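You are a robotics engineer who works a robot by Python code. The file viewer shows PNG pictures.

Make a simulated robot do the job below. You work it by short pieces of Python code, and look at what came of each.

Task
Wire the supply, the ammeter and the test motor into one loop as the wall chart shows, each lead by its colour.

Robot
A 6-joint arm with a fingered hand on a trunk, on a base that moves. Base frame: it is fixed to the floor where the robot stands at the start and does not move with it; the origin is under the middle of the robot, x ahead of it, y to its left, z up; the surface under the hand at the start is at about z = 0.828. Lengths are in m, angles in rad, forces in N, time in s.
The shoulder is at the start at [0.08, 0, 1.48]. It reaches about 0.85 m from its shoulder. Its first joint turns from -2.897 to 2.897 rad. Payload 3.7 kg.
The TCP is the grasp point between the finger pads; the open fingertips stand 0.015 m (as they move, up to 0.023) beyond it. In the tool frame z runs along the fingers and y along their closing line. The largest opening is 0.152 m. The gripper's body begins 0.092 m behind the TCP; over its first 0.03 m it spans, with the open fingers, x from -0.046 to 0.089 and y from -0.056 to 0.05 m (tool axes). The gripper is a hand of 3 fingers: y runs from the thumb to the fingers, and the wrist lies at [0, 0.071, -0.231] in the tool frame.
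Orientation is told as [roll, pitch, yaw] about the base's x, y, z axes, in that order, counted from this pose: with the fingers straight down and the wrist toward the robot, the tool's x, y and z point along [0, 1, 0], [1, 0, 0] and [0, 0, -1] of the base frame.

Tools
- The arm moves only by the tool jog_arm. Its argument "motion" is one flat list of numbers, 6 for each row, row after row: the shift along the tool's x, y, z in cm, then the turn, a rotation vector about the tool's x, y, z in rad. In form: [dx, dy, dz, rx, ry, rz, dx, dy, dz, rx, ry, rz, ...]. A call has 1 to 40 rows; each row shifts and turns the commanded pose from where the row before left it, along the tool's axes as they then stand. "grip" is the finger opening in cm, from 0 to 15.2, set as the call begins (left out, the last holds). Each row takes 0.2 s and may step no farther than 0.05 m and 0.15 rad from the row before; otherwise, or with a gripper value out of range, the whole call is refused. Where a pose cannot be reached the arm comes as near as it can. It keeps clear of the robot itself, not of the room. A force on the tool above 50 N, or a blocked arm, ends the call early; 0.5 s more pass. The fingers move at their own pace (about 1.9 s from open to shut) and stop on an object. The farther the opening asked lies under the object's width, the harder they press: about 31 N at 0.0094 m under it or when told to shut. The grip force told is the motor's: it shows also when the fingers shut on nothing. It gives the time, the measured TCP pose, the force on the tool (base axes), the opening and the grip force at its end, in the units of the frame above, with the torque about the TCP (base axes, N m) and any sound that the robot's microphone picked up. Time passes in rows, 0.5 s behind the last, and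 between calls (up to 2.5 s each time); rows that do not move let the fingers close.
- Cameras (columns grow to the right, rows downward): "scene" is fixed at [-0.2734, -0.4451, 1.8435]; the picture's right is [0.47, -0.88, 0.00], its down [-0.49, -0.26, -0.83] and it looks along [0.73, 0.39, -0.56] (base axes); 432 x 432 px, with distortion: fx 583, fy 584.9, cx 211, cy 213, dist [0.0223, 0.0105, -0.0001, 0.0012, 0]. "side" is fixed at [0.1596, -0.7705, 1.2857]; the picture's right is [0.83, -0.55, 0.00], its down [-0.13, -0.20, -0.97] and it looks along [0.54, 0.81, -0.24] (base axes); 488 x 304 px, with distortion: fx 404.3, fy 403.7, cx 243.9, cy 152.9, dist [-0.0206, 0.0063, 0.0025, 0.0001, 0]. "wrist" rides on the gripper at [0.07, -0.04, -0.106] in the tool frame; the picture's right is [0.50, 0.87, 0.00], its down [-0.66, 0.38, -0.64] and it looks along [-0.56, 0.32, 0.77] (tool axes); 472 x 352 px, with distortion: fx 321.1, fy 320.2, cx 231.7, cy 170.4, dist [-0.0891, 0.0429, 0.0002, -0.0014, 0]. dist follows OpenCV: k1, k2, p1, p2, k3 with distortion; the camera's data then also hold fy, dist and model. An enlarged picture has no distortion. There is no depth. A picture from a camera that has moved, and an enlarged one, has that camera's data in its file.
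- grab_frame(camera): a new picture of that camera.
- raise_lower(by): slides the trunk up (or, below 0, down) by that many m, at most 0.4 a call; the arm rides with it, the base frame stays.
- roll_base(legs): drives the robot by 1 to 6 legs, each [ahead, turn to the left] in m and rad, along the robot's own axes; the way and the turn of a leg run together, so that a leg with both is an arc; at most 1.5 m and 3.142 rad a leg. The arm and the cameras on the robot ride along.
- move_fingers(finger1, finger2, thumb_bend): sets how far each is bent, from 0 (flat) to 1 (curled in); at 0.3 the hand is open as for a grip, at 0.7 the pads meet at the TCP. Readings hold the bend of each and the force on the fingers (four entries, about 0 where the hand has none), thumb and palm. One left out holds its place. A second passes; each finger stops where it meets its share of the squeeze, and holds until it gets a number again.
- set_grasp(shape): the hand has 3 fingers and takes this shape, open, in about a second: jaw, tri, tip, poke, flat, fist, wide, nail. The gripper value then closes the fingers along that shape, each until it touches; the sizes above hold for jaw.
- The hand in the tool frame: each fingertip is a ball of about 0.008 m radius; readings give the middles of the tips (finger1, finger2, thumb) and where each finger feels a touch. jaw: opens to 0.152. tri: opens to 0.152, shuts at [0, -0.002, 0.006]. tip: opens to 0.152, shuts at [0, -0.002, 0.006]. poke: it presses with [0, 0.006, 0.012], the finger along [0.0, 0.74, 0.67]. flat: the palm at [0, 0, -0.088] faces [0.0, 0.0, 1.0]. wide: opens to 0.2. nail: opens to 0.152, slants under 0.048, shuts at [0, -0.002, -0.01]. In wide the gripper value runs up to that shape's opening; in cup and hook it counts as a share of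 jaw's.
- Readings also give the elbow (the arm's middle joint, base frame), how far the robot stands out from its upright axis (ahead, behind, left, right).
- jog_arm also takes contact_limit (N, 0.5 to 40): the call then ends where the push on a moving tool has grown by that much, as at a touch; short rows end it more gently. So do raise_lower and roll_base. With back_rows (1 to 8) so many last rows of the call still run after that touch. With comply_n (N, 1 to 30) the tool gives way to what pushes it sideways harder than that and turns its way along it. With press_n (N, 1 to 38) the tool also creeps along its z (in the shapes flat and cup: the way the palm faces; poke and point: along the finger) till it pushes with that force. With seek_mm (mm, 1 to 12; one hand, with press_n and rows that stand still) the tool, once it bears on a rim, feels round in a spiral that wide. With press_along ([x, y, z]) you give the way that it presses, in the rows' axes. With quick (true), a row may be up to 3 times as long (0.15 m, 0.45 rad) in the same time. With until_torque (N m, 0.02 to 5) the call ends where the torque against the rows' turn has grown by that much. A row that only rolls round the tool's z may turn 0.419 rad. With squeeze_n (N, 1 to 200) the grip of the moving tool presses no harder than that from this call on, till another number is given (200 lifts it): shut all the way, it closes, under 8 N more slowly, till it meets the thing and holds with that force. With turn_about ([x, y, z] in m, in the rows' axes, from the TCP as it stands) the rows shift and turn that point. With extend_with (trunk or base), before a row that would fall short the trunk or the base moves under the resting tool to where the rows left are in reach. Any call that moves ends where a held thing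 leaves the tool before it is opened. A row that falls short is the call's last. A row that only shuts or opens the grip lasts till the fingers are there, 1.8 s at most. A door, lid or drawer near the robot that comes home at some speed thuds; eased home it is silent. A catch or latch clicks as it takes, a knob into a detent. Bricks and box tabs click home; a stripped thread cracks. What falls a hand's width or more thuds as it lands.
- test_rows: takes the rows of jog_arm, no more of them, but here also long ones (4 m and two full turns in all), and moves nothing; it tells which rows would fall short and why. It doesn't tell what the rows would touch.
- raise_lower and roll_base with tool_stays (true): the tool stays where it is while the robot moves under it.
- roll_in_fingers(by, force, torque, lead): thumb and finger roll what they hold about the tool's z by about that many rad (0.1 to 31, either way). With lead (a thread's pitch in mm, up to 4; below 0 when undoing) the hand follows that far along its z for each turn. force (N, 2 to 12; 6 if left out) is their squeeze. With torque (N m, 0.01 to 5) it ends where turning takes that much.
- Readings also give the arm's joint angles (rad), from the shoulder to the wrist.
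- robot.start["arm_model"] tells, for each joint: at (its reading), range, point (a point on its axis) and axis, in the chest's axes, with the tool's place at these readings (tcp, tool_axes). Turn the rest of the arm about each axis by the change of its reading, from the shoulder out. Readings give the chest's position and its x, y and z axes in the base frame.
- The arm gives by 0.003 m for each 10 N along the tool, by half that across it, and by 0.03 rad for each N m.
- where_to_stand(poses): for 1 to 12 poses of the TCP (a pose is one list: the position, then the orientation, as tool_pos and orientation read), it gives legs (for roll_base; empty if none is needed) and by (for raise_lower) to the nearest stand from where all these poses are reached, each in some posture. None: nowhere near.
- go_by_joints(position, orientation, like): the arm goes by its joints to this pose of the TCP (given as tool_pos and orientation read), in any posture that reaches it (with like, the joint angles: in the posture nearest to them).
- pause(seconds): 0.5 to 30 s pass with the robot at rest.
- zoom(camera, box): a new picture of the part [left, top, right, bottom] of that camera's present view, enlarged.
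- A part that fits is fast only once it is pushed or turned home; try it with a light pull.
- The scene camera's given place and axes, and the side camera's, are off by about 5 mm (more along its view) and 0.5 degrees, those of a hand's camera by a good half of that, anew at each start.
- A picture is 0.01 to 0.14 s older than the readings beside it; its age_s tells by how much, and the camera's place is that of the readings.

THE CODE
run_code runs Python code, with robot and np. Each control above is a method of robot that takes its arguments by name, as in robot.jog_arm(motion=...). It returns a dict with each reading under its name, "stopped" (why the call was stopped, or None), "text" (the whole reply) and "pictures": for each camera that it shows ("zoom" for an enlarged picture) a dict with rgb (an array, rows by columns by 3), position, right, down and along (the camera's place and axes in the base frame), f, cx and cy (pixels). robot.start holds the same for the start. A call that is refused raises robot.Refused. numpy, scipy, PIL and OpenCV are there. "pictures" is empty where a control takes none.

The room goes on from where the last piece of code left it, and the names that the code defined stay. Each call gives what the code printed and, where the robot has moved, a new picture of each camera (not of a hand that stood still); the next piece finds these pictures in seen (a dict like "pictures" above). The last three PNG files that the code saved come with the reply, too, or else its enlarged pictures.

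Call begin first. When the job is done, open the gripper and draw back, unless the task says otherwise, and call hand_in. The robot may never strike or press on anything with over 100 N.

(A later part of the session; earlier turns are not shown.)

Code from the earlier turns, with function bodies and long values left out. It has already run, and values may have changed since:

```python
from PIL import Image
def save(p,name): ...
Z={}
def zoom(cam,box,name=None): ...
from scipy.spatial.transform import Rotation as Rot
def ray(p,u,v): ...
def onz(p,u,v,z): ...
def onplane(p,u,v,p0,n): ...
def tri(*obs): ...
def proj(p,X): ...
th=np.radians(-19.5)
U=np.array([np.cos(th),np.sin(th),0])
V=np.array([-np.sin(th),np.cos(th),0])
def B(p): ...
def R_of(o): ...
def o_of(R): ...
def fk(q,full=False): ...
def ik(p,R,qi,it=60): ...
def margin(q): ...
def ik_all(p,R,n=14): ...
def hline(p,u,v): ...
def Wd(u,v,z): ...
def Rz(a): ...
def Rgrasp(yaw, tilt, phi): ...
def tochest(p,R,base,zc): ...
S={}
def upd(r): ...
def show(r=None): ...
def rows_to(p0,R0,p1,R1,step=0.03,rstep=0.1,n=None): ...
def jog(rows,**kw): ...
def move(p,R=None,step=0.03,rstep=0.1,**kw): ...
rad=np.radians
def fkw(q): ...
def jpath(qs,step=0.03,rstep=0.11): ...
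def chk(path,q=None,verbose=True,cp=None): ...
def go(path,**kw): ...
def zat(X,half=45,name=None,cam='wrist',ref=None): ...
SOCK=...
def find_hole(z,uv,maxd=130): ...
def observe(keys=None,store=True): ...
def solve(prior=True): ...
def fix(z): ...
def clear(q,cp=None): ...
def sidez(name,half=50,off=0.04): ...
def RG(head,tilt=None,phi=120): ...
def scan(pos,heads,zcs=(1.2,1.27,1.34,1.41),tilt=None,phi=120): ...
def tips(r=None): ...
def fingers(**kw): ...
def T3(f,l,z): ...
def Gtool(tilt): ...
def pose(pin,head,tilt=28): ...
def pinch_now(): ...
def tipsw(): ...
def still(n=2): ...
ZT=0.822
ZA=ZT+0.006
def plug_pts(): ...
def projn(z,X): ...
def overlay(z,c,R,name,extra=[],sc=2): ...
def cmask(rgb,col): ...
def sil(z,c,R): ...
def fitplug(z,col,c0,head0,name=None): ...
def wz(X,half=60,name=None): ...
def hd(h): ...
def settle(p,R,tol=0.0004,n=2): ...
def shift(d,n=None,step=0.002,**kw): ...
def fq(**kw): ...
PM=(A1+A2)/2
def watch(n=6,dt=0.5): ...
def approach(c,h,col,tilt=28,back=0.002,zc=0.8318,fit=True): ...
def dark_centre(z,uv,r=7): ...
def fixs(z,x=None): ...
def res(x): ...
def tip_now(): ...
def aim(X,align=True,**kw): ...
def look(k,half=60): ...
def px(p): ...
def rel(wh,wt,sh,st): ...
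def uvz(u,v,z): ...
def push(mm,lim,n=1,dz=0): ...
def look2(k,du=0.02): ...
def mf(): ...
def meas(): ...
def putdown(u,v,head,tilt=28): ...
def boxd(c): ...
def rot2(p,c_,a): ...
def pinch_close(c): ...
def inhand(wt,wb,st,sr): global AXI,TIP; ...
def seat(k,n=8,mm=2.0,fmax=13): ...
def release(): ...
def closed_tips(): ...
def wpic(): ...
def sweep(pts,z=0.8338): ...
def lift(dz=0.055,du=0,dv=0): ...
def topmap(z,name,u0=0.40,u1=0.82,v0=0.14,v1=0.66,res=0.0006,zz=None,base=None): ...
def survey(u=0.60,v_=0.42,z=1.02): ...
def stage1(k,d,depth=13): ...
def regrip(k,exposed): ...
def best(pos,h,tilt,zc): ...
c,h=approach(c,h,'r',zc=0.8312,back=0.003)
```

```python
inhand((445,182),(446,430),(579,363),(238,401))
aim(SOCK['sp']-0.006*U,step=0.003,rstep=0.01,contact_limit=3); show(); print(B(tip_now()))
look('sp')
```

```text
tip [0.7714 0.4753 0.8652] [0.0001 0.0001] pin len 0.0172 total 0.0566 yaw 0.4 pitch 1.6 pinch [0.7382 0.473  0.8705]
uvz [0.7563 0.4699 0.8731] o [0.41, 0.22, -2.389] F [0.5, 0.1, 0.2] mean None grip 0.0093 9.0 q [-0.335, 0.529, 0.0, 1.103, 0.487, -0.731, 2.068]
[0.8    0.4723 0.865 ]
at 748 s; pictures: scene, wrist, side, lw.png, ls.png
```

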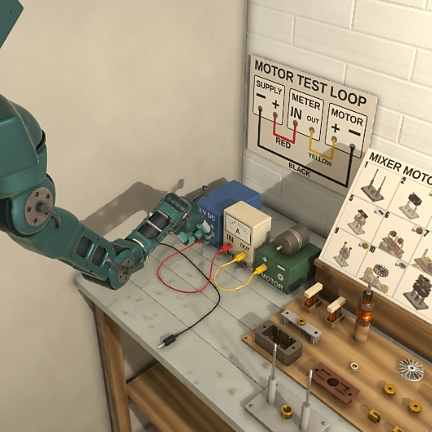

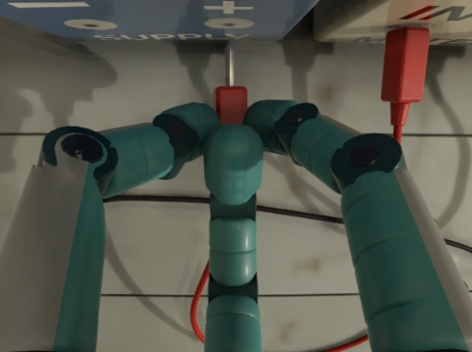

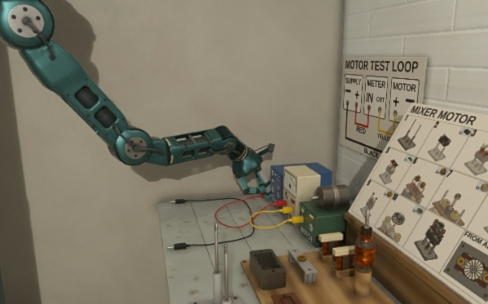

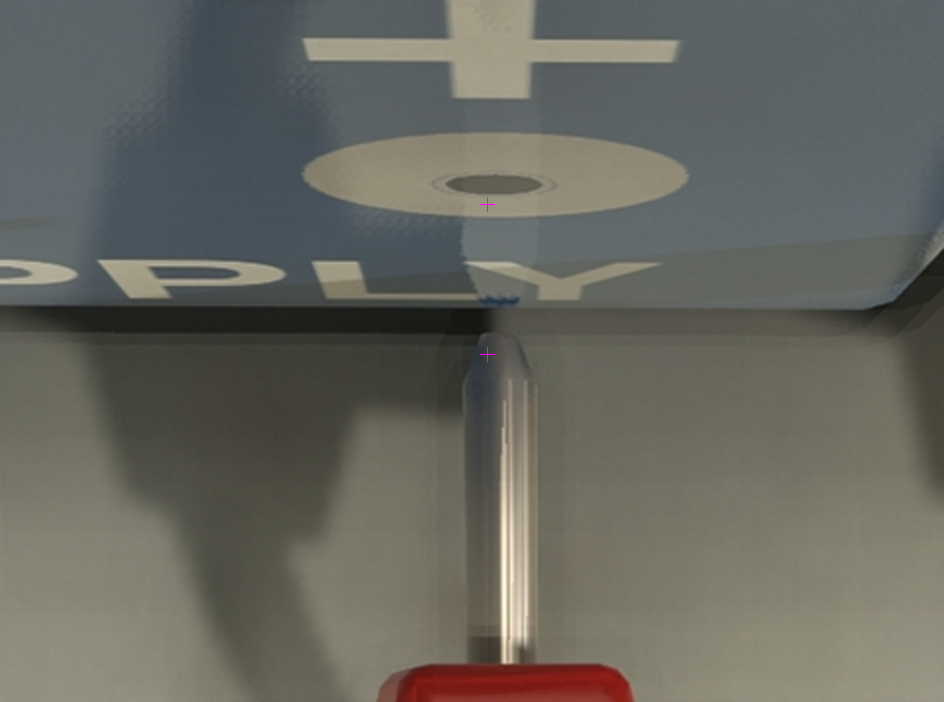

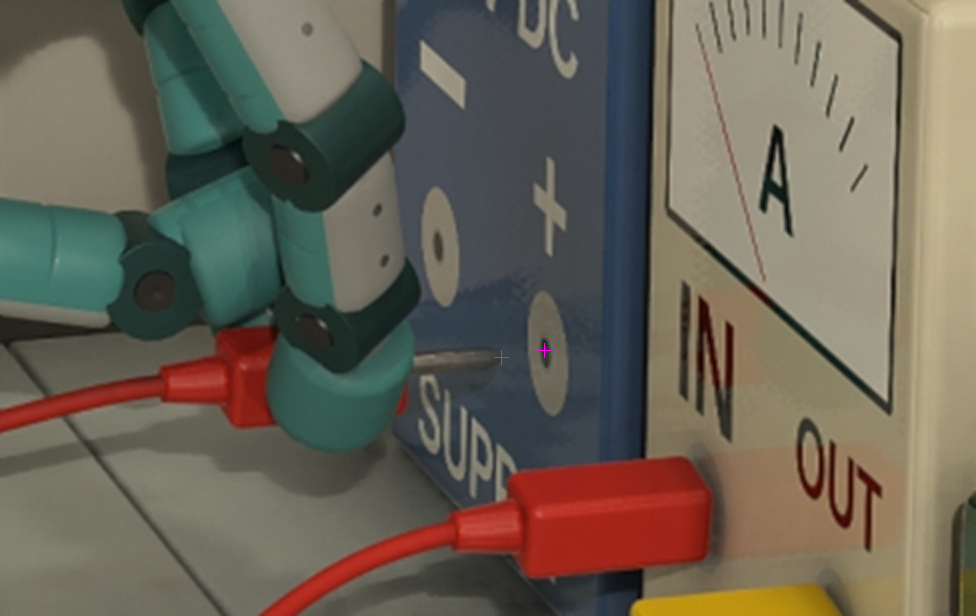

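```python
stage1('sp',rel((494,185),(499,334),(546,353),(503,357)))
```

```text
hole [0.808  0.472  0.8651] [0.0004 0.0004] tip [0.8006 0.4717 0.8651] [0.0004 0.0004] to go (mm) [ 7.39  0.3  -0.  ]
[0.8026 0.4721 0.8663]
pinch [0.7868 0.4687 0.872 ] F [-2.7 -1.1  0.1] ff [12.7, 0.0, 0.1, 0.0, 12.0, 0.0] [[5.5, 12.2, 8.0], [6.8, -11.6, 6.3]]
[0.8205 0.471  0.8654]
at 755 s; pictures: scene, wrist, side, lw.png, ls.png
```

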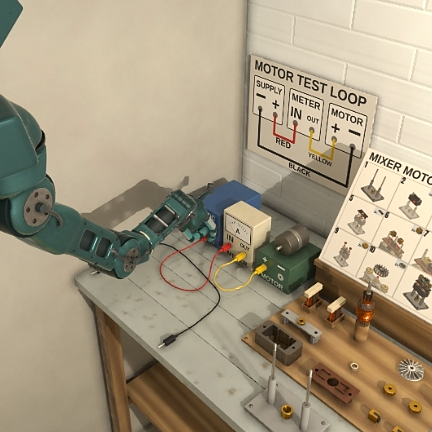

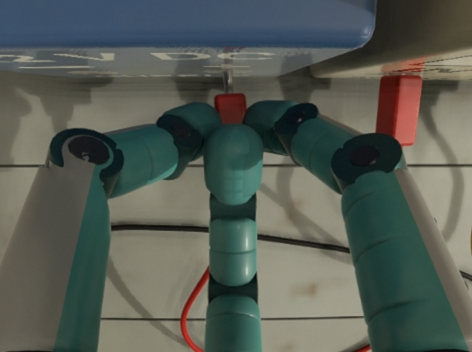

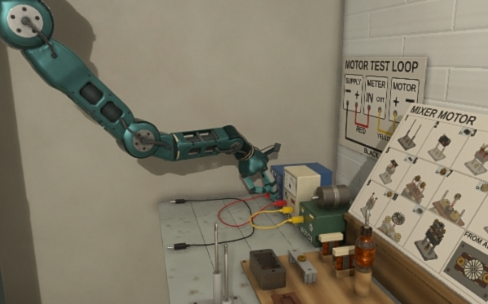

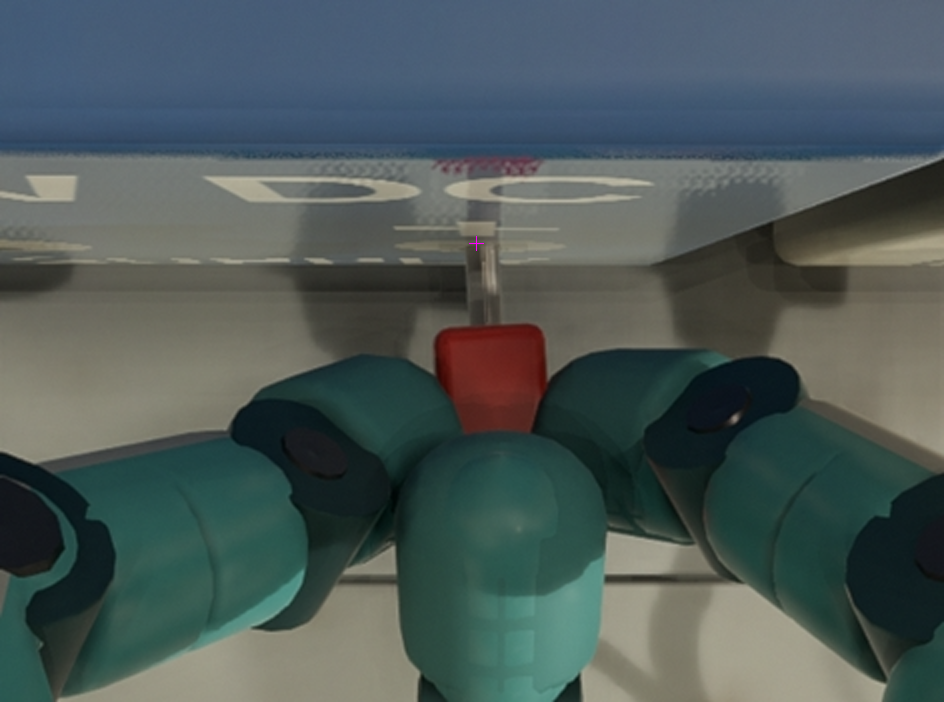

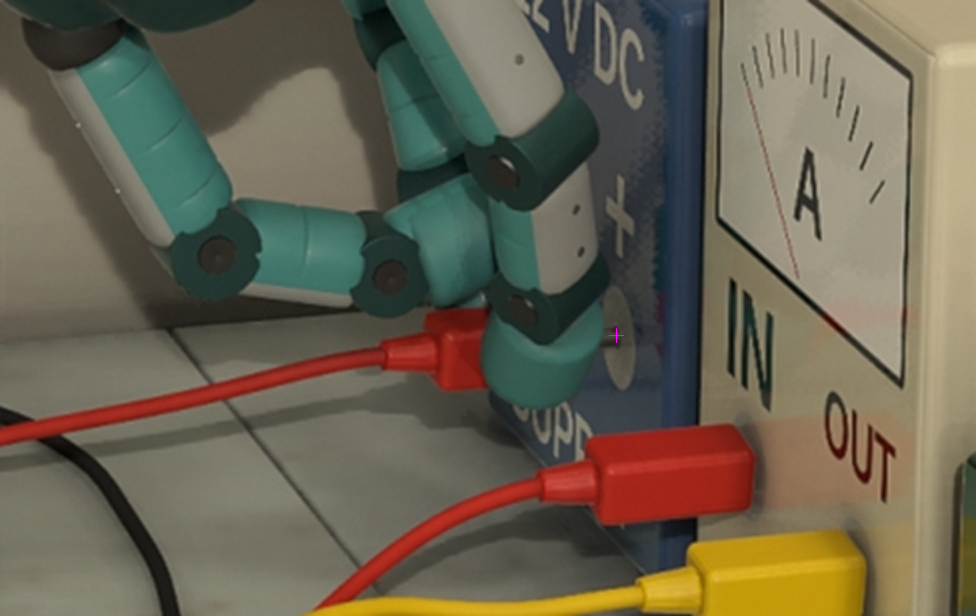

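```python
regrip('sp',0.0098)
```

```text
{'finger1': 0.645} bend [0.65, 0.84, 0.65] tips(f,l,z) [[8.5, 13.5, 8.0], [12.6, -0.1, -15.7], [8.2, -13.6, 5.0]] ff [1.6, 0.0, 0.0, 0.0, 1.9, 0.0] gf 2.4
{'thumb_bend': 0.645} bend [0.64, 0.84, 0.64] tips(f,l,z) [[9.9, 17.4, 7.1], [12.6, -0.1, -15.7], [9.9, -17.6, 6.0]] ff [0.0, 0.0, 0.0, 0.0, 0.0, 0.0] gf 0.2
{'finger1': 0.635, 'thumb_bend': 0.635} bend [0.63, 0.84, 0.63] tips(f,l,z) [[10.6, 18.6, 6.8], [12.6, -0.1, -15.7], [11.1, -19.4, 5.9]] ff [0.0, 0.0, 0.0, 0.0, 0.0, 0.0] gf 0.0
[0.7612 0.4718 0.864 ] [0.7606 0.4723 0.8636]
{'finger1': 0.665, 'thumb_bend': 0.665} bend [0.66, 0.84, 0.67] tips(f,l,z) [[7.5, 13.9, 6.3], [12.6, -0.1, -15.7], [8.7, -14.4, 5.3]] ff [0.0, 0.0, 0.0, 0.0, 0.0, 0.1] gf 0.1
at 767 s; pictures: scene, wrist, side, lw.png, ls.png
```

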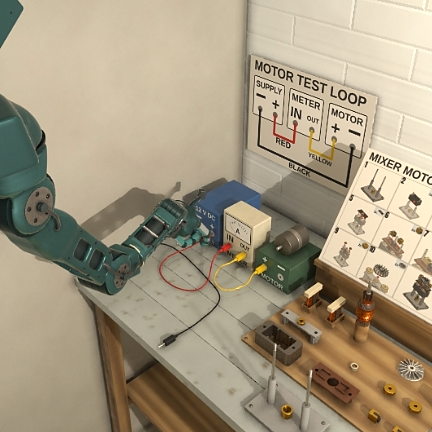

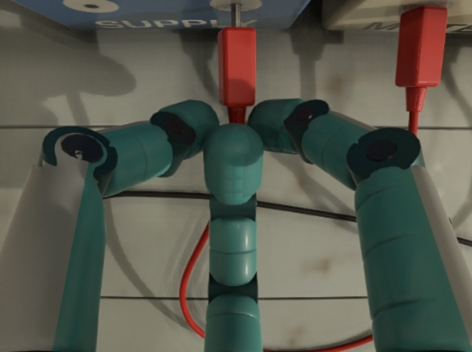

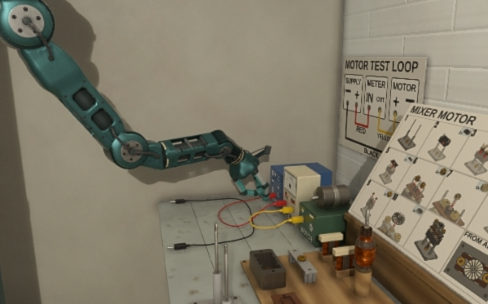

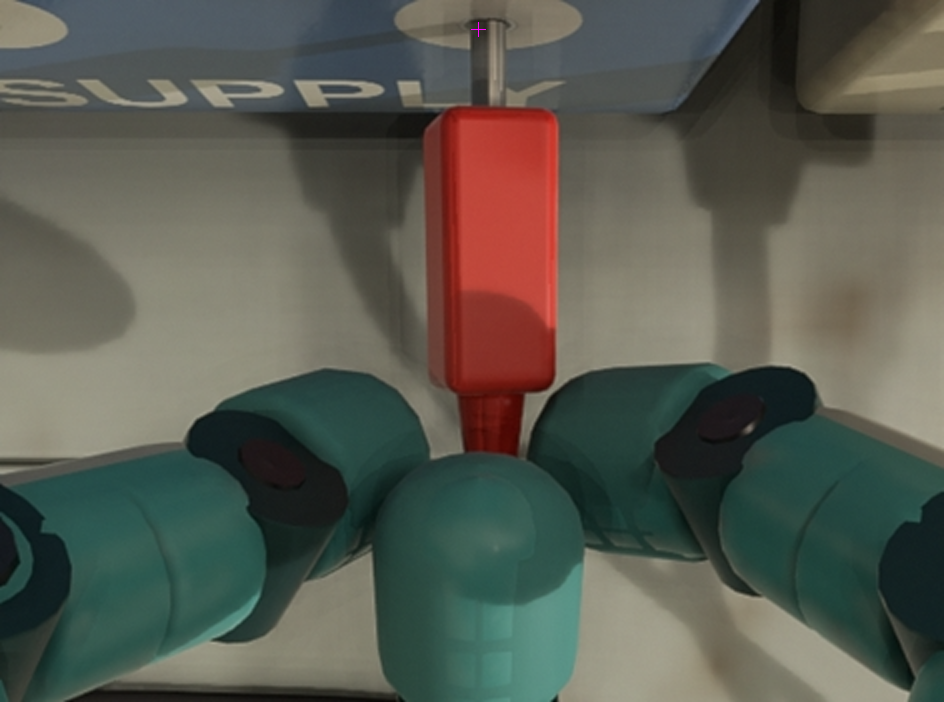

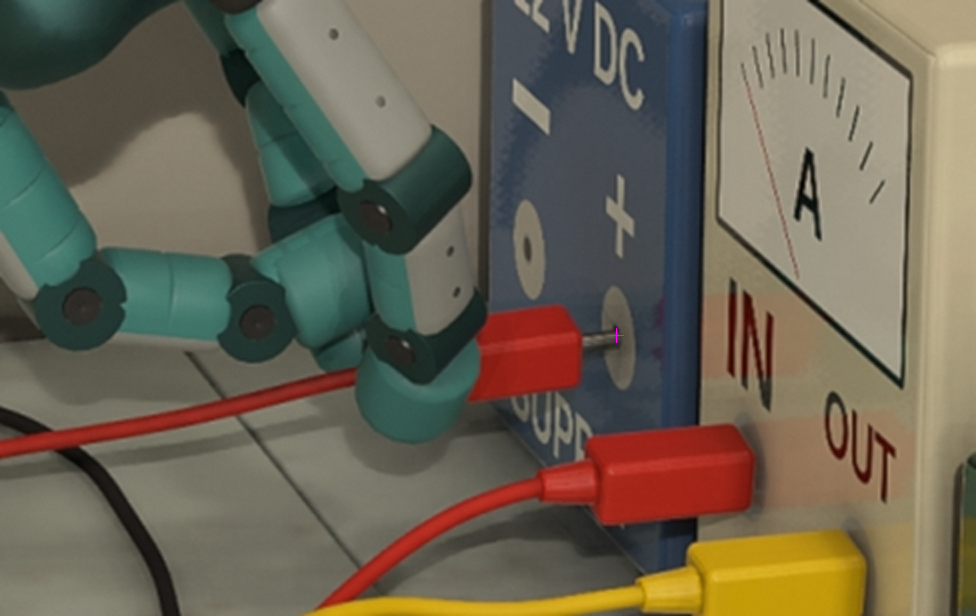

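```python
def seat(k,n=8,mm=2.0,fmax=13,up=0.3):
    ims=[]; F=mf()
    for i in range(n):
        dv,dz=[float(np.clip(0.35*f,-0.8,0.8)) if abs(f)>0.8 else 0 for f in F[1:]]
        r=shift(uvz(mm,dv,dz+(up if F[2]>-0.8 else 0)),step=0.0006,contact_limit=9); F=mf()
        ims.append(zat(SOCK[k]-0.014*U,70)['rgb'])
        if F[0]<-fmax or r['stopped'] or F[2]>4: break
    ims=ims[-6:]
    while len(ims)%3: ims.append(ims[0]*0)
    Image.fromarray(np.vstack([np.hstack(ims[i:i+3]) for i in range(0,len(ims),3)])).save('seq.png')
    look2(k,0.012)
shift(uvz(0.8,-1.0,-1.0),step=0.001)
fingers(thumb_bend=0.69); fingers(finger1=0.70); mf()
shift(uvz(0,0,1.5),step=0.0005)
seat('sp',14,2.2,13)
```

```text
{'thumb_bend': 0.69} bend [0.66, 0.84, 0.71] tips(f,l,z) [[7.5, 13.9, 6.3], [12.6, -0.1, -15.7], [4.8, -8.7, 6.2]] ff [0.0, 0.0, 0.0, 0.0, 0.3, 0.1] gf 0.3
{'finger1': 0.7} bend [0.69, 0.84, 0.68] tips(f,l,z) [[3.9, 6.9, 6.9], [12.6, -0.1, -15.7], [5.5, -10.2, 5.9]] ff [6.6, 0.0, 0.0, 0.0, 6.7, 0.0] gf 6.7
pinch [0.7614 0.4717 0.8629] F [-0.5  0.  -0.1] ff [6.8, 0.0, 0.1, 0.0, 6.3, 0.0] [[4.7, 8.0, 6.5], [5.6, -9.1, 6.0]]
pinch [0.7604 0.4712 0.8647] F [-0.7  0.   0.2] ff [6.9, 0.0, 0.1, 0.1, 6.4, 0.0] [[4.7, 8.0, 6.5], [5.6, -9.1, 6.0]]
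pinch [0.7636 0.4704 0.8656] F [-2.1  0.1  0. ] ff [4.4, 0.1, 0.1, 0.0, 4.5, 0.0] [[5.3, 7.8, 5.7], [5.4, -8.4, 7.0]]
pinch [0.7661 0.4711 0.8657] F [-2.6 -0.  -0.1] ff [4.8, 0.0, 0.0, 0.0, 4.6, 0.0] [[4.8, 7.4, 6.2], [5.4, -8.4, 7.0]]
pinch [0.7666 0.4707 0.8652] F [-4.3  0.1 -0.4] ff [5.2, 0.1, 0.0, 0.0, 4.9, 0.0] [[4.8, 7.4, 6.2], [5.4, -8.4, 7.0]]
pinch [0.7666 0.4722 0.8633] F [-4.6  0.  -1.4] ff [3.9, 0.0, 0.0, 0.0, 5.7, 0.1] [[4.9, 7.8, 6.5], [5.3, -8.8, 6.3]]
pinch [0.7682 0.4712 0.8623] F [-6.7 -0.2 -2.4] ff [3.0, 0.0, 0.0, 0.1, 7.4, 0.0] [[4.8, 7.1, 4.7], [4.9, -8.4, 5.9]]
pinch [0.7716 0.4716 0.8603] F [-5.4  0.  -3. ] ff [8.8, 0.1, 0.0, 0.0, 4.6, 0.1] [[4.0, 5.4, 5.5], [3.3, -5.9, 3.2]]
pinch [0.7725 0.4722 0.8612] F [-8.7 -0.2 -2.8] ff [10.4, 0.0, 0.0, 0.0, 6.2, 0.1] [[4.0, 5.4, 5.5], [3.3, -5.9, 3.2]]
pinch [0.7719 0.4729 0.8595] F [-10.9  -0.4  -2.2] ff [11.1, 0.0, 0.0, 0.0, 6.8, 0.1] [[3.7, 4.6, 5.4], [2.5, -5.8, 2.3]]
pinch [0.7738 0.473  0.8594] F [-9.1 -0.2 -1.8] ff [10.2, 0.0, 0.1, 0.1, 5.6, 0.0] [[2.7, 5.4, 4.6], [2.9, -4.9, 2.6]]
pinch [0.779  0.4717 0.8587] F [-10.1   0.2  -1.8] ff [10.9, 0.0, 0.1, 0.0, 5.7, 0.1] [[2.7, 5.4, 4.6], [2.9, -4.9, 2.6]]
pinch [0.7773 0.4713 0.858 ] F [-13.8  -0.5  -1.4] ff [13.0, 0.1, 0.0, 0.0, 7.1, 0.0] [[2.7, 5.4, 4.6], [3.1, -4.8, 2.2]]
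at 797 s; pictures: scene, wrist, side, seq.png, lw.png, ls.png
```

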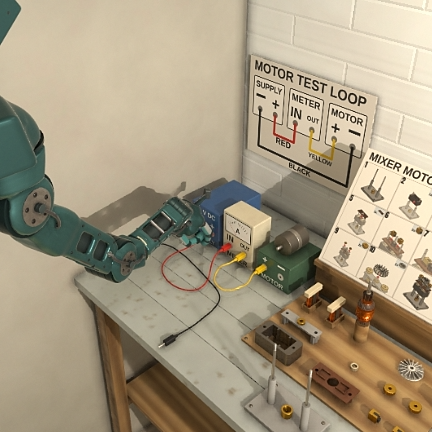

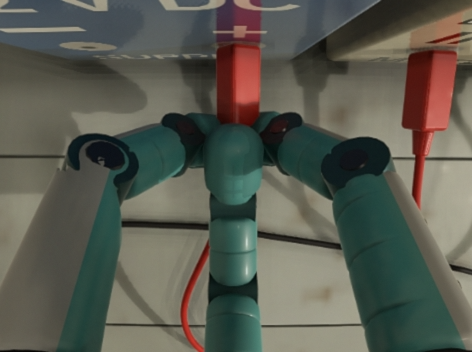

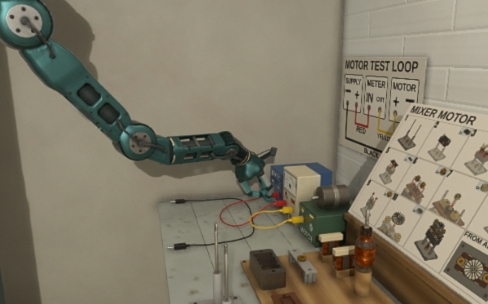

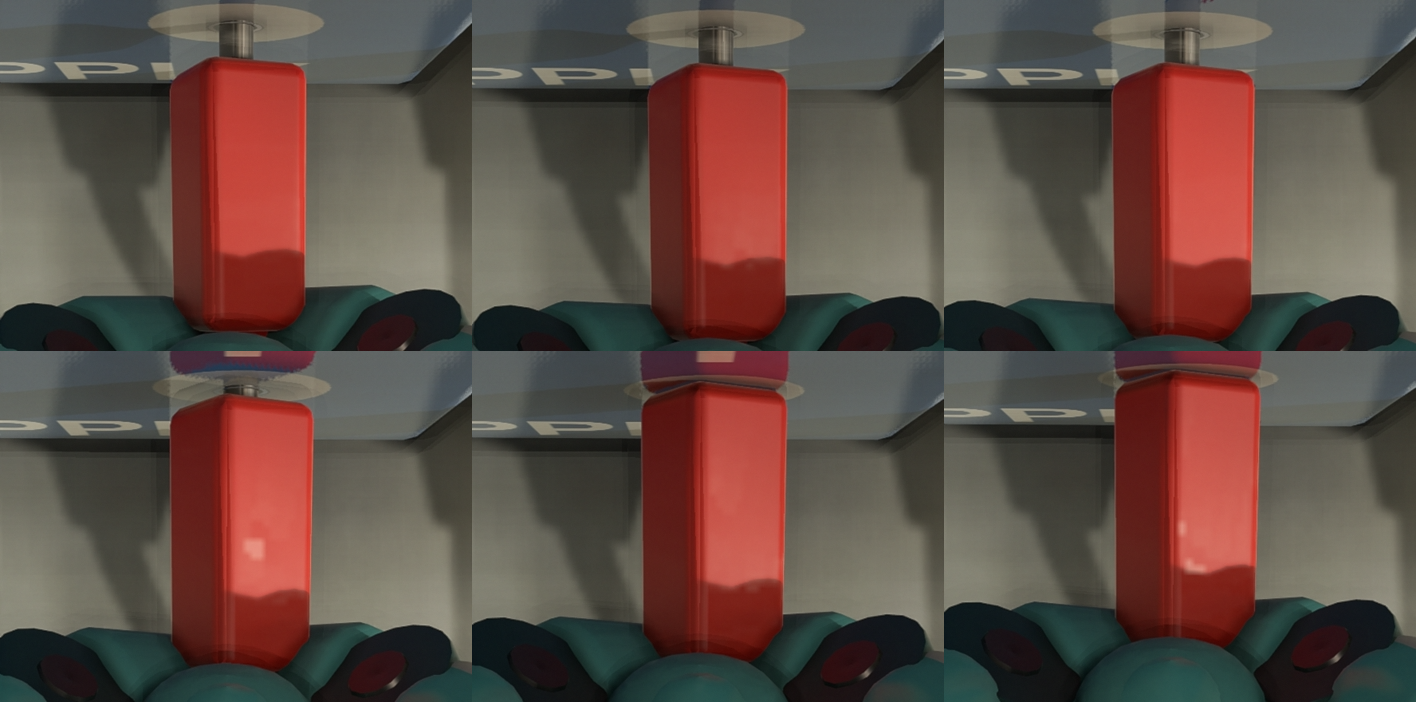

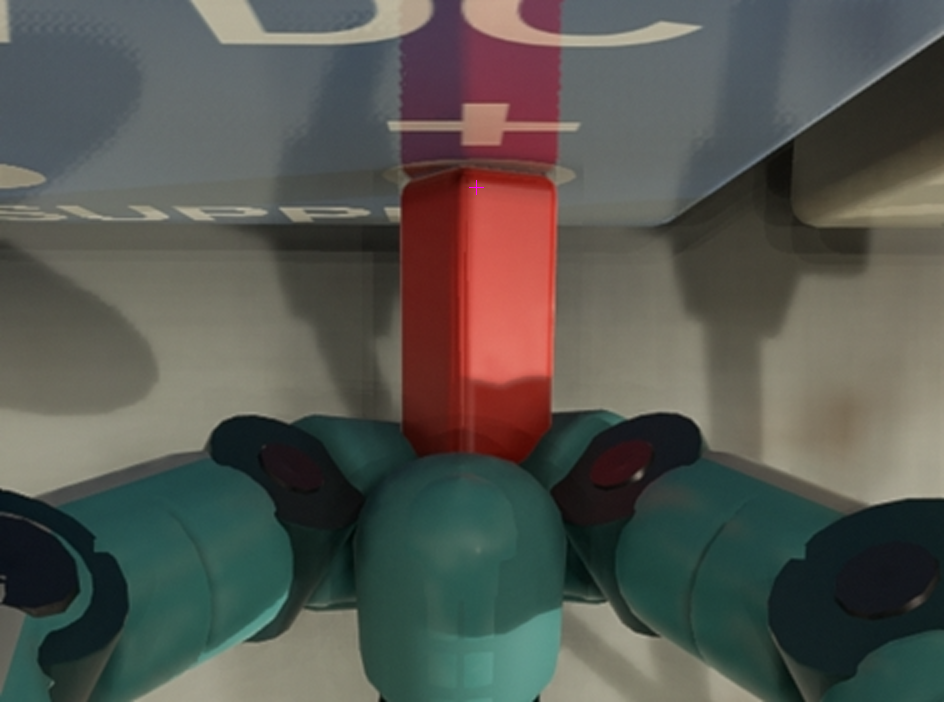

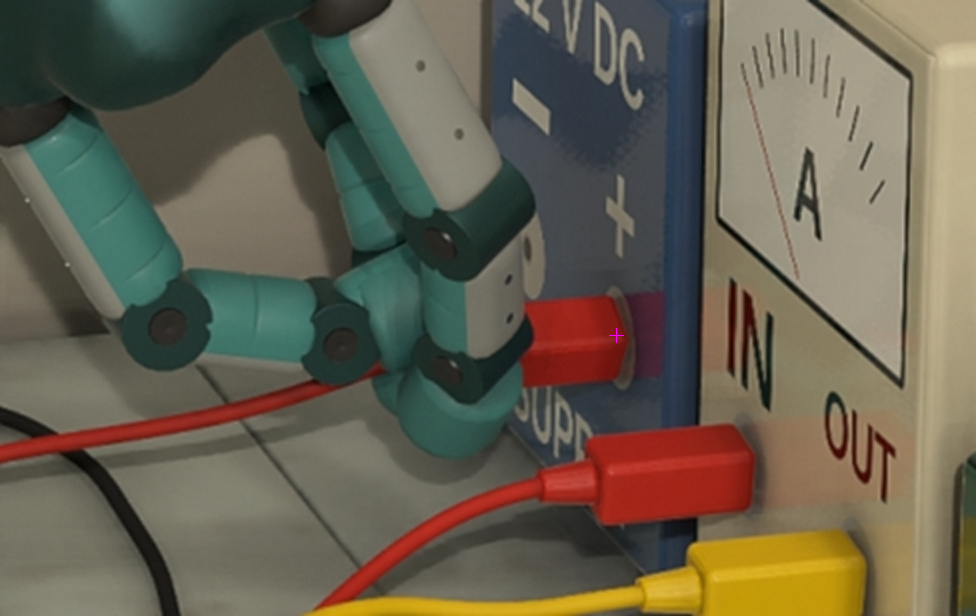

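```python
release()
survey(0.60,0.42,1.02)
zoom('side',[262,180,345,235],'t1')
```

```text
pinch [0.7773 0.4712 0.8581] F [-11.8  -0.3  -2.1] ff [11.7, 0.0, 0.0, 0.0, 6.1, 0.1] [[2.7, 5.4, 4.6], [3.1, -4.8, 2.2]]
pinch [0.777  0.4711 0.8585] F [-7.2 -0.  -2.7] ff [8.9, 0.0, 0.1, 0.0, 4.0, 0.0] [[2.7, 5.4, 4.6], [3.1, -5.2, 2.2]]
pinch [0.7763 0.4728 0.8583] F [-7.2  1.1 -2.7] ff [5.3, 0.0, 0.1, 0.1, 3.5, 0.0] [[3.3, 5.3, 3.6], [2.9, -4.0, 1.9]]
pinch [0.7768 0.4716 0.8577] F [-2.9  0.3 -3.6] ff [0.0, 0.0, 0.1, 0.1, 6.7, 0.0] [[2.1, 4.1, 5.8], [3.6, -6.6, -0.1]]
pinch [0.7743 0.4732 0.8609] F [-1.8  0.4 -3.1] ff [4.1, 0.1, 0.1, 0.0, 2.7, 0.0] [[4.2, 8.5, 6.5], [0.8, -2.3, 3.2]]
{'finger1': 0.65, 'thumb_bend': 0.65} bend [0.65, 0.84, 0.65] tips(f,l,z) [[8.6, 15.6, 5.8], [14.2, 0.6, -15.7], [9.6, -17.0, 5.0]] ff [0.0, 0.0, 0.0, 0.0, 0.0, 0.0] gf 0.1
{'finger1': 0.62, 'thumb_bend': 0.62} bend [0.62, 0.84, 0.62] tips(f,l,z) [[11.1, 20.0, 6.6], [14.2, 0.6, -15.7], [12.5, -20.7, 5.8]] ff [0.0, 0.0, 0.1, 0.1, 0.0, 0.0] gf 0.0
809.0 [0.62, 0.84, 0.62] [[11.1, 20.0, 6.6], [14.2, 0.6, -15.7], [12.5, -20.7, 5.8]] [0.0, 0.0, 0.0, 0.1, 0.0, 0.0] 0.0 [-0.13, -0.04, 0.17]
uvz [0.7187 0.4727 0.9269] o [0.434, 0.241, -2.385] F [0.0, 0.3, -0.3] mean None grip 0.0256 0.1 q [-0.374, 0.412, 0.0, 1.496, 0.356, -0.941, 2.248]
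ok margin 0.25 wall 0.098 palm top 0.164 palm sing 0.98 q [-0.42  0.01  0.    2.32  0.22 -1.17  2.32]
uvz [0.5916 0.4202 1.0185] o [0.624, 0.328, -2.324] F [-1.1, -0.3, -0.2] mean None grip 0.0256 0.1 q [-0.408, 0.021, 0.0, 2.313, 0.243, -1.175, 2.311]
at 818 s; pictures: scene, wrist, side, map.png, t1.png
```

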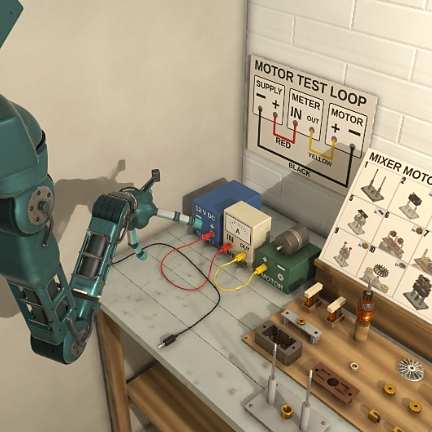

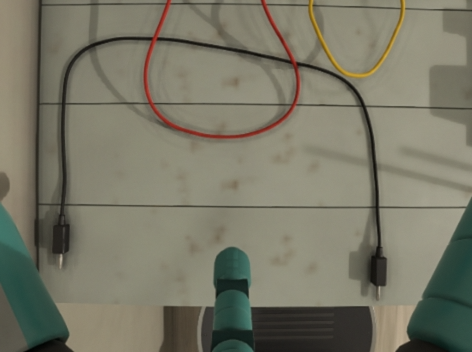

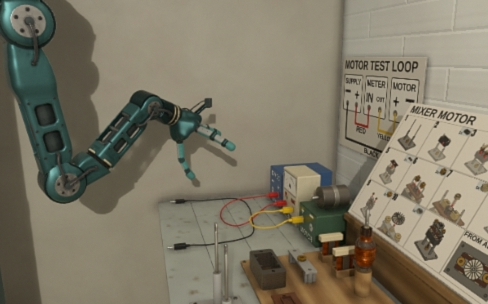

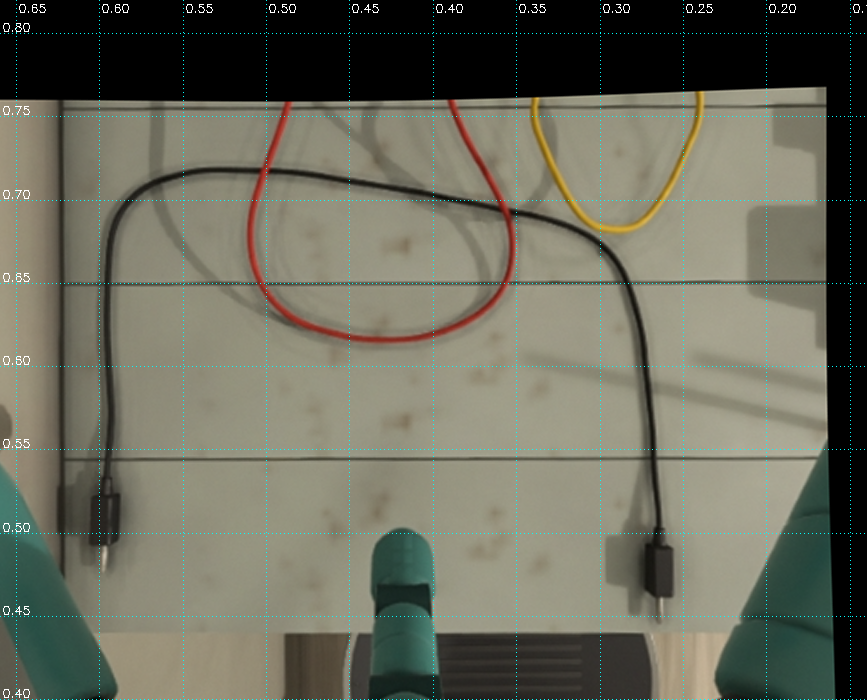

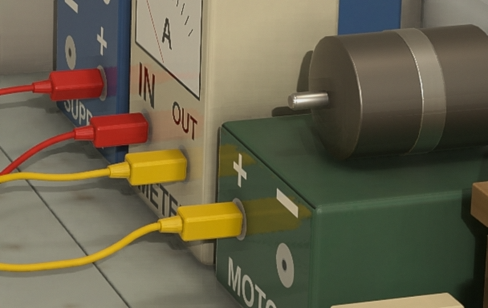

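```python
c=Wd(0.478,0.265,ZA); h=181
def turnpath(z):
    return [pose(Wd(0.478,0.265,z),1,0),pose(Wd(0.475,0.262,z),40,0),pose(Wd(0.485,0.245,z),80,0),pose(Wd(0.51,0.225,z),120,0),pose(Wd(0.545,0.21,z),155,0),pose(Wd(0.575,0.21,z),180,0)]
for zc in [1.38,1.41,1.44,1.47]:
    cp=np.r_[S['cp'][:2],zc]; print(zc,end=' ')
    chk([pose(Wd(0.55,0.33,0.93),0,20),pose(c+[0,0,0.06],1,0),pose(c+[0,0,0.003],1,0)]+turnpath(0.85)+[pose(Wd(0.575,0.21,0.83),180,0),pose(Wd(0.575,0.21,0.89),180,0)],cp=cp)
```

```text
1.38 IK fails at [0.4688 0.2576 0.8558] [ 0.2299  0.0209  0.      1.8616  0.7408 -2.0071  1.5307]
1.41 IK fails at [0.4703 0.2545 0.8558] [ 0.225   0.0457  0.      1.7179  0.6882 -2.0071  1.324 ]
1.44 IK fails at [0.4736 0.2501 0.8558] [ 0.2184  0.0859  0.      1.5553  0.616  -2.0071  1.1119]
1.47 IK fails at [0.4786 0.2434 0.8558] [ 0.202   0.1549  0.      1.3517  0.4953 -2.0071  0.8298]
at 818 s; pictures: none, as the robot has not moved
```

```python
def yawrange(pos,zc,tilt=0,du=0):
    cp=np.r_[(S['cp']+du*U)[:2],zc]; res=[]
    for sgn in (-1,1):
        p,R=pose(pos,0,tilt); pc=S['cR'].T@(p-cp)
        q,ok=ik(pc,S['cR'].T@R,[-np.arctan2(pc[1],pc[0]-0.08),0.3,0,1.3,0.5,-1.3,1.9]); last=None
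        if not ok: return None
        for a in range(0,300,5):
            p,R=pose(pos,sgn*a,tilt); q,ok=ik(S['cR'].T@(p-cp),S['cR'].T@R,q)
            if not ok or margin(q)<0.05: break
            last=sgn*a
        res.append(last)
    return res
for u,v_ in [(0.478,0.265),(0.53,0.22),(0.57,0.21),(0.60,0.21),(0.52,0.50),(0.55,0.53)]:
    print((u,v_),[(zc,yawrange(Wd(u,v_,0.84),zc)) for zc in [1.36,1.40,1.43,1.45,1.475]])
print('tilt28',[(zc,yawrange(Wd(0.56,0.21,0.835),zc,28)) for zc in [1.25,1.3,1.36,1.42,1.47]])
print('tilt28',[(zc,yawrange(Wd(0.53,0.52,0.835),zc,28)) for zc in [1.3,1.36,1.39,1.42]])
print('tilt28',[(zc,yawrange(Wd(0.52,0.38,0.835),zc,28)) for zc in [1.3,1.36,1.42,1.45]])
```

```text
(0.478, 0.265) [(1.36, [-45, 25]), (1.4, [-45, 35]), (1.43, [-50, 45]), (1.45, [-50, 55]), (1.475, [-50, 65])]
(0.53, 0.22) [(1.36, [-55, 25]), (1.4, [-55, 35]), (1.43, [-55, 45]), (1.45, [-55, 55]), (1.475, [-55, 85])]
(0.57, 0.21) [(1.36, [-55, 30]), (1.4, [-55, 40]), (1.43, [-55, 55]), (1.45, [-55, 285]), (1.475, [-55, 85])]
(0.6, 0.21) [(1.36, [-55, 35]), (1.4, [-55, 50]), (1.43, [-55, 100]), (1.45, [-55, 75]), (1.475, [-55, 50])]
(0.52, 0.5) [(1.36, [-10, 75]), (1.4, [-15, 90]), (1.43, [-15, 295]), (1.45, [-15, 120]), (1.475, [-15, 95])]
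(0.55, 0.53) [(1.36, [-10, 90]), (1.4, [-10, 115]), (1.43, [-15, 95]), (1.45, [-15, 80]), (1.475, [-15, 65])]
tilt28 [(1.25, [-50, 25]), (1.3, [-45, 30]), (1.36, [-45, 35]), (1.42, [-40, 50]), (1.47, [-40, 55])]
tilt28 [(1.3, [-5, 80]), (1.36, [0, 90]), (1.39, [0, 110]), (1.42, [0, 100])]
tilt28 [(1.3, [-20, 55]), (1.36, [-15, 60]), (1.42, [-15, 75]), (1.45, [-15, 100])]
at 818 s; pictures: none, as the robot has not moved
```

```python
def pose3(pos,head,lean):
    R=Rot.from_rotvec(-rad(lean)*V).as_matrix()@Rz(th+rad(head))@Gtool(0).T
    return np.array(pos)-R@PM,R
def turnpath(z):
    return [pose3(Wd(0.478,0.265,z),1,5),pose3(Wd(0.475,0.262,z),40,15),pose3(Wd(0.485,0.245,z),80,22),pose3(Wd(0.51,0.225,z),120,22),pose3(Wd(0.545,0.21,z),155,16),pose3(Wd(0.575,0.21,z),185,8)]
print(pose3(c,0,20)[1][:,2]@U)
for zc in [1.41,1.43,1.45,1.47]:
    cp=np.r_[S['cp'][:2],zc]; print(zc,end=' ')
    chk([pose(Wd(0.55,0.33,0.93),0,20),pose(c+[0,0,0.06],1,0),pose(c+[0,0,0.003],1,0)]+turnpath(0.85)+[pose3(Wd(0.575,0.21,0.833),185,8),pose3(Wd(0.575,0.21,0.87),185,12),pose3(Wd(0.575,0.21,0.90),150,25),pose3(Wd(0.575,0.23,0.92),75,28),pose3(Wd(0.575,0.23,0.92),0,28)],cp=cp)
```

```text
0.3420201433256687
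1.41 IK fails at [0.4801 0.2388 0.8547] [ 0.2447 -0.0826  0.      1.8672  0.4534 -2.0071  0.5883]
1.43 IK fails at [0.4916 0.2305 0.8555] [ 0.2003 -0.0326  0.      1.7565  0.2639 -2.0071  0.288 ]
1.45 IK fails at [0.5776 0.2085 0.9109] [ 0.0771  0.1821  0.      1.6261 -0.2294 -2.0071 -0.4135]
1.47 ok margin 0.01 wall 0.042 palm-box top 0.077 palm sing 1.07 q [ 0.34 -0.12  0.    1.75  0.93 -1.17  1.42]
at 818 s; pictures: none, as the robot has not moved
```

```python
def run_chk(path,cp,q):
    q=q.copy(); p0,R0=path[0]; mm=9
    for p1,R1 in path:
        rv=Rot.from_matrix(R0.T@R1).as_rotvec(); n=max(1,int(max(np.linalg.norm(p1-p0)/0.03,np.linalg.norm(rv)/0.15)))
        for i in range(1,n+1):
            q,ok=ik(S['cR'].T@(p0+(p1-p0)*i/n-cp),S['cR'].T@R0@Rot.from_rotvec(rv*i/n).as_matrix(),q)
            if not ok: return -1
            mm=min(mm,margin(q))
        p0,R0=p1,R1
    return mm
def turnpath(ue,lean,z=0.85):
    return [pose3(c+[0,0,0.003],1,0),pose3(Wd(0.478,0.265,z),1,5),pose3(Wd(0.50,0.235,z),40,lean),pose3(Wd(ue-0.025,0.215,z),80,lean),pose3(Wd(ue-0.01,0.21,z),120,lean),pose3(Wd(ue,0.21,z),155,lean),pose3(Wd(ue,0.21,z),185,lean*0.7),pose3(Wd(ue,0.21,0.833),185,lean*0.5),pose3(Wd(ue,0.21,0.865),185,lean),pose3(Wd(ue+0.01,0.22,0.87),120,lean),pose3(Wd(ue+0.01,0.22,0.88),60,lean)]
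for ue in [0.575,0.59,0.605]:
    for lean in [10,20,28]:
        print(ue,lean,[round(run_chk(turnpath(ue,lean),np.r_[S['cp'][:2],zc],np.array([0.1,0,0,1.6,0.5,-1.3,1.9])),2) for zc in [1.43,1.45,1.465,1.478]])
```

```text
0.575 10 [-1, -1, -1, np.float64(0.05)]
0.575 20 [-1, np.float64(0.01), np.float64(0.06), np.float64(0.12)]
0.575 28 [np.float64(0.04), np.float64(0.11), np.float64(0.17), np.float64(0.22)]
0.59 10 [-1, -1, np.float64(0.03), np.float64(0.1)]
0.59 20 [-1, np.float64(0.03), np.float64(0.09), np.float64(0.15)]
0.59 28 [np.float64(0.06), np.float64(0.13), np.float64(0.19), np.float64(0.24)]
0.605 10 [-1, np.float64(0.01), np.float64(0.09), np.float64(0.16)]
0.605 20 [-1, np.float64(0.06), np.float64(0.12), np.float64(0.18)]
0.605 28 [np.float64(0.08), np.float64(0.15), np.float64(0.21), np.float64(0.26)]
at 818 s; pictures: none, as the robot has not moved
```

```python
robot.move_fingers(finger1=0.56,thumb_bend=0.56,finger2=0.6); upd(robot.pause(seconds=0.5))
go([pose(Wd(0.55,0.33,0.95),0,25)])
r=upd(robot.raise_lower(by=1.468-S['cp'][2],tool_stays=True)); print(S['cp'])
go([pose(c+[0,0,0.06]-0.015*U,1,10)])
c,h=fitplug(wz(c,90),'k',c,h,'fit')
```

```text
ok margin 0.23 wall 0.160 palm top 0.181 palm sing 1.21 q [-0.06 -0.1   0.    2.32  0.56 -1.39  2.15]
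uvz [0.5414 0.3302 0.953 ] o [0.39, 0.217, -2.394] F [0.3, -0.7, -1.0] mean None grip 0.0458 0.2 q [-0.058, -0.106, 0.0, 2.325, 0.555, -1.386, 2.152]
[0.1803 0.2059 1.4661]
ok margin 0.58 wall 0.169 cam-box top 0.130 palm sing 1.08 q [ 0.26 -0.27  0.    1.92  0.74 -1.34  1.7 ]
uvz [0.4543 0.2652 0.8926] o [0.154, 0.092, -2.41] F [-0.3, -0.6, -0.5] mean None grip 0.0458 0.0 q [0.262, -0.276, 0.0, 1.923, 0.747, -1.342, 1.698]
plug [0.4788 0.2686 0.828 ] head 177.2 cover 0.95
at 826 s; pictures: scene, wrist, side, fit.png
```

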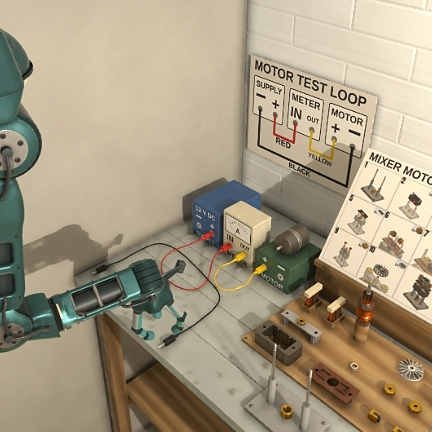

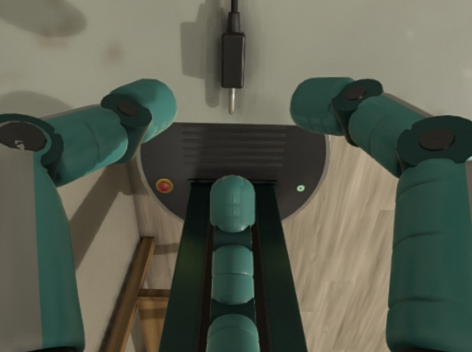

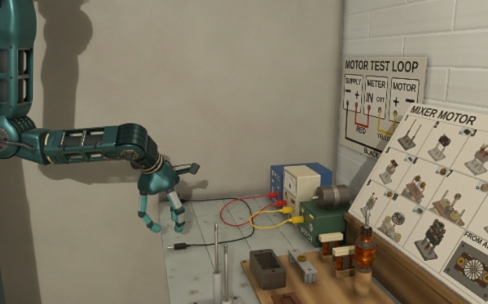

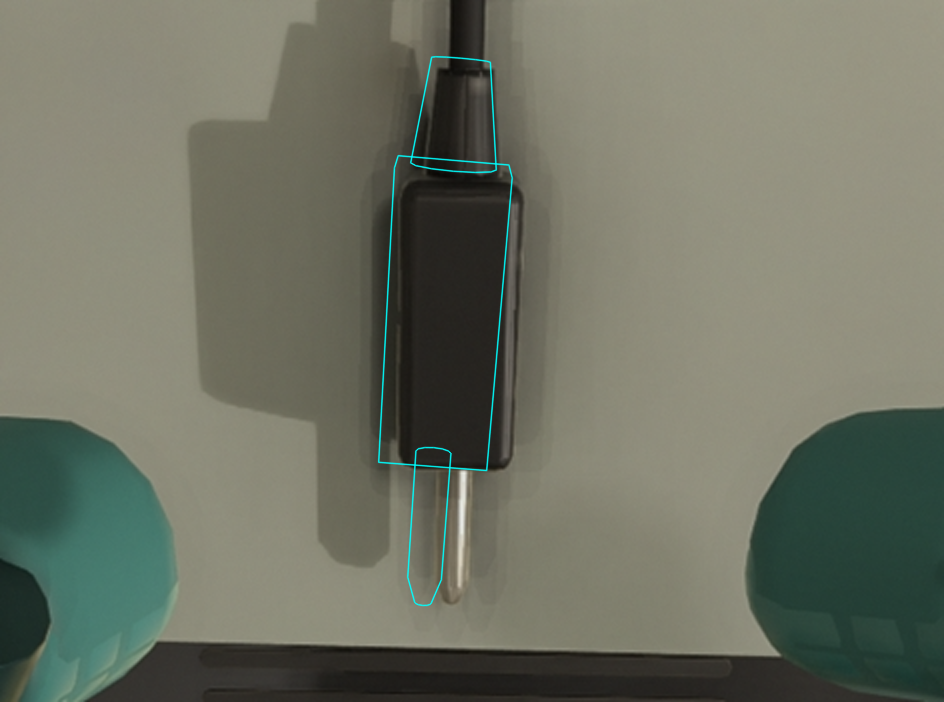

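```python
ZA=ZT+0.0063
def manual(z,tip,rl,name='fit'):
    T=onz(z,*px(tip),ZA); E=onz(z,*px(rl),ZA); d=T-E; L=np.linalg.norm(d); d/=L
    c=(T+E)/2-0.0037*d; h=np.degrees(np.arctan2(d@V,d@U)); print(B(c),'head %.1f len %.4f'%(h,L)); overlay(z,c,Rz(th+rad(h)),name); return c,h
z=wz(Wd(0.478,0.265,0.828),90); Z['k']=z
c,h=manual(z,(452,603),(467,71))
```

```text
[0.478  0.2667 0.8283] head -180.0 len 0.0568
at 826 s; pictures: fit.png
```

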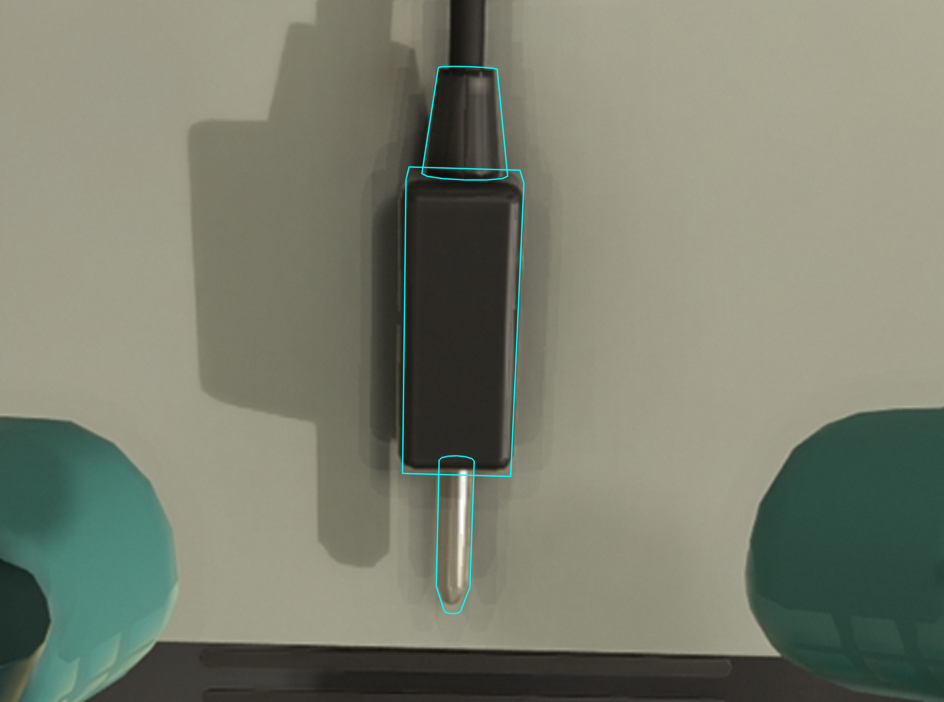

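```python
approach(c,0,'k',tilt=0,back=-0.002,zc=0.8308,fit=False)
pinch_close(c); sidez('t1',45,0.02)
```

```text
ok margin 0.53 wall 0.158 cam-box top 0.133 palm sing 1.41 q [ 0.21 -0.19  0.    1.9   0.66 -1.48  1.9 ]
uvz [0.4442 0.2662 0.8943] o [-0.003, -0.007, -2.437] F [-0.2, -0.6, 0.0] mean None grip 0.0458 0.0 q [0.213, -0.194, 0.0, 1.902, 0.656, -1.48, 1.901]
ok margin 0.60 wall 0.124 cam-box top 0.092 palm sing 1.34 q [ 0.19 -0.11  0.    1.65  0.67 -1.34  1.82]
uvz [0.4722 0.2658 0.8521] o [0.0, 0.001, -2.437] F [0.4, 1.5, -0.3] mean None grip 0.0324 0.0 q [0.195, -0.105, 0.0, 1.653, 0.675, -1.344, 1.817]
pinch [0.4785 0.2676 0.8305] want [0.48   0.2667 0.8308]
{'finger1': 0.64, 'thumb_bend': 0.64} bend [0.64, 0.84, 0.64] tips(f,l,z) [[9.7, 17.2, 6.5], [13.2, -0.9, -16.4], [10.1, -18.3, 5.8]] ff [0.1, 0.1, 0.1, 0.0, 0.1, 0.1] gf 0.0
[[0.4799 0.2504 0.8298]
 [0.4835 0.2685 0.8527]
 [0.4804 0.2859 0.8305]] [0.4785 0.2676 0.8305]
{'finger1': 0.625, 'thumb_bend': 0.655} bend [0.62, 0.84, 0.65] tips(f,l,z) [[11.7, 20.8, 4.7], [13.2, -0.9, -16.4], [9.0, -15.7, 6.4]] ff [0.0, 0.1, 0.0, 0.0, 0.0, 0.0] gf 0.0
{'thumb_bend': 0.675} bend [0.62, 0.84, 0.67] tips(f,l,z) [[11.7, 20.8, 4.7], [13.2, -0.9, -16.4], [7.0, -11.4, 6.6]] ff [0.1, 0.1, 0.0, 0.0, 0.0, 0.0] gf 0.0
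{'finger1': 0.72} bend [0.67, 0.84, 0.67] tips(f,l,z) [[6.2, 11.2, 8.0], [13.2, -0.9, -16.4], [7.8, -14.0, 6.0]] ff [10.0, 0.0, 0.0, 0.0, 9.5, 0.1] gf 9.4
836.6 [0.67, 0.84, 0.66] [[6.2, 11.2, 8.0], [13.2, -0.9, -16.4], [7.8, -13.4, 6.5]] [10.9, 0.0, 0.1, 0.0, 10.1, 0.0] 10.8 [0.67, 0.51, 1.59]
837.1 [0.67, 0.84, 0.67] [[5.7, 10.1, 8.7], [13.2, -0.9, -16.4], [7.8, -14.3, 7.7]] [7.9, 0.1, 0.0, 0.0, 8.3, 0.0] 7.9 [0.17, 0.2, 1.92]
839.6 [0.66, 0.84, 0.67] [[6.6, 12.6, 8.9], [13.2, -0.9, -16.4], [7.0, -12.3, 6.2]] [10.2, 0.1, 0.1, 0.1, 10.0, 0.1] 10.5 [0.27, 0.15, -0.08]
840.1 [0.66, 0.84, 0.67] [[6.6, 12.6, 8.9], [13.2, -0.9, -16.4], [7.0, -12.3, 6.2]] [10.2, 0.0, 0.0, 0.0, 10.2, 0.0] 10.2 [0.02, -0.11, -0.36]
at 840 s; pictures: scene, wrist, side, seq.png, t1.png
```

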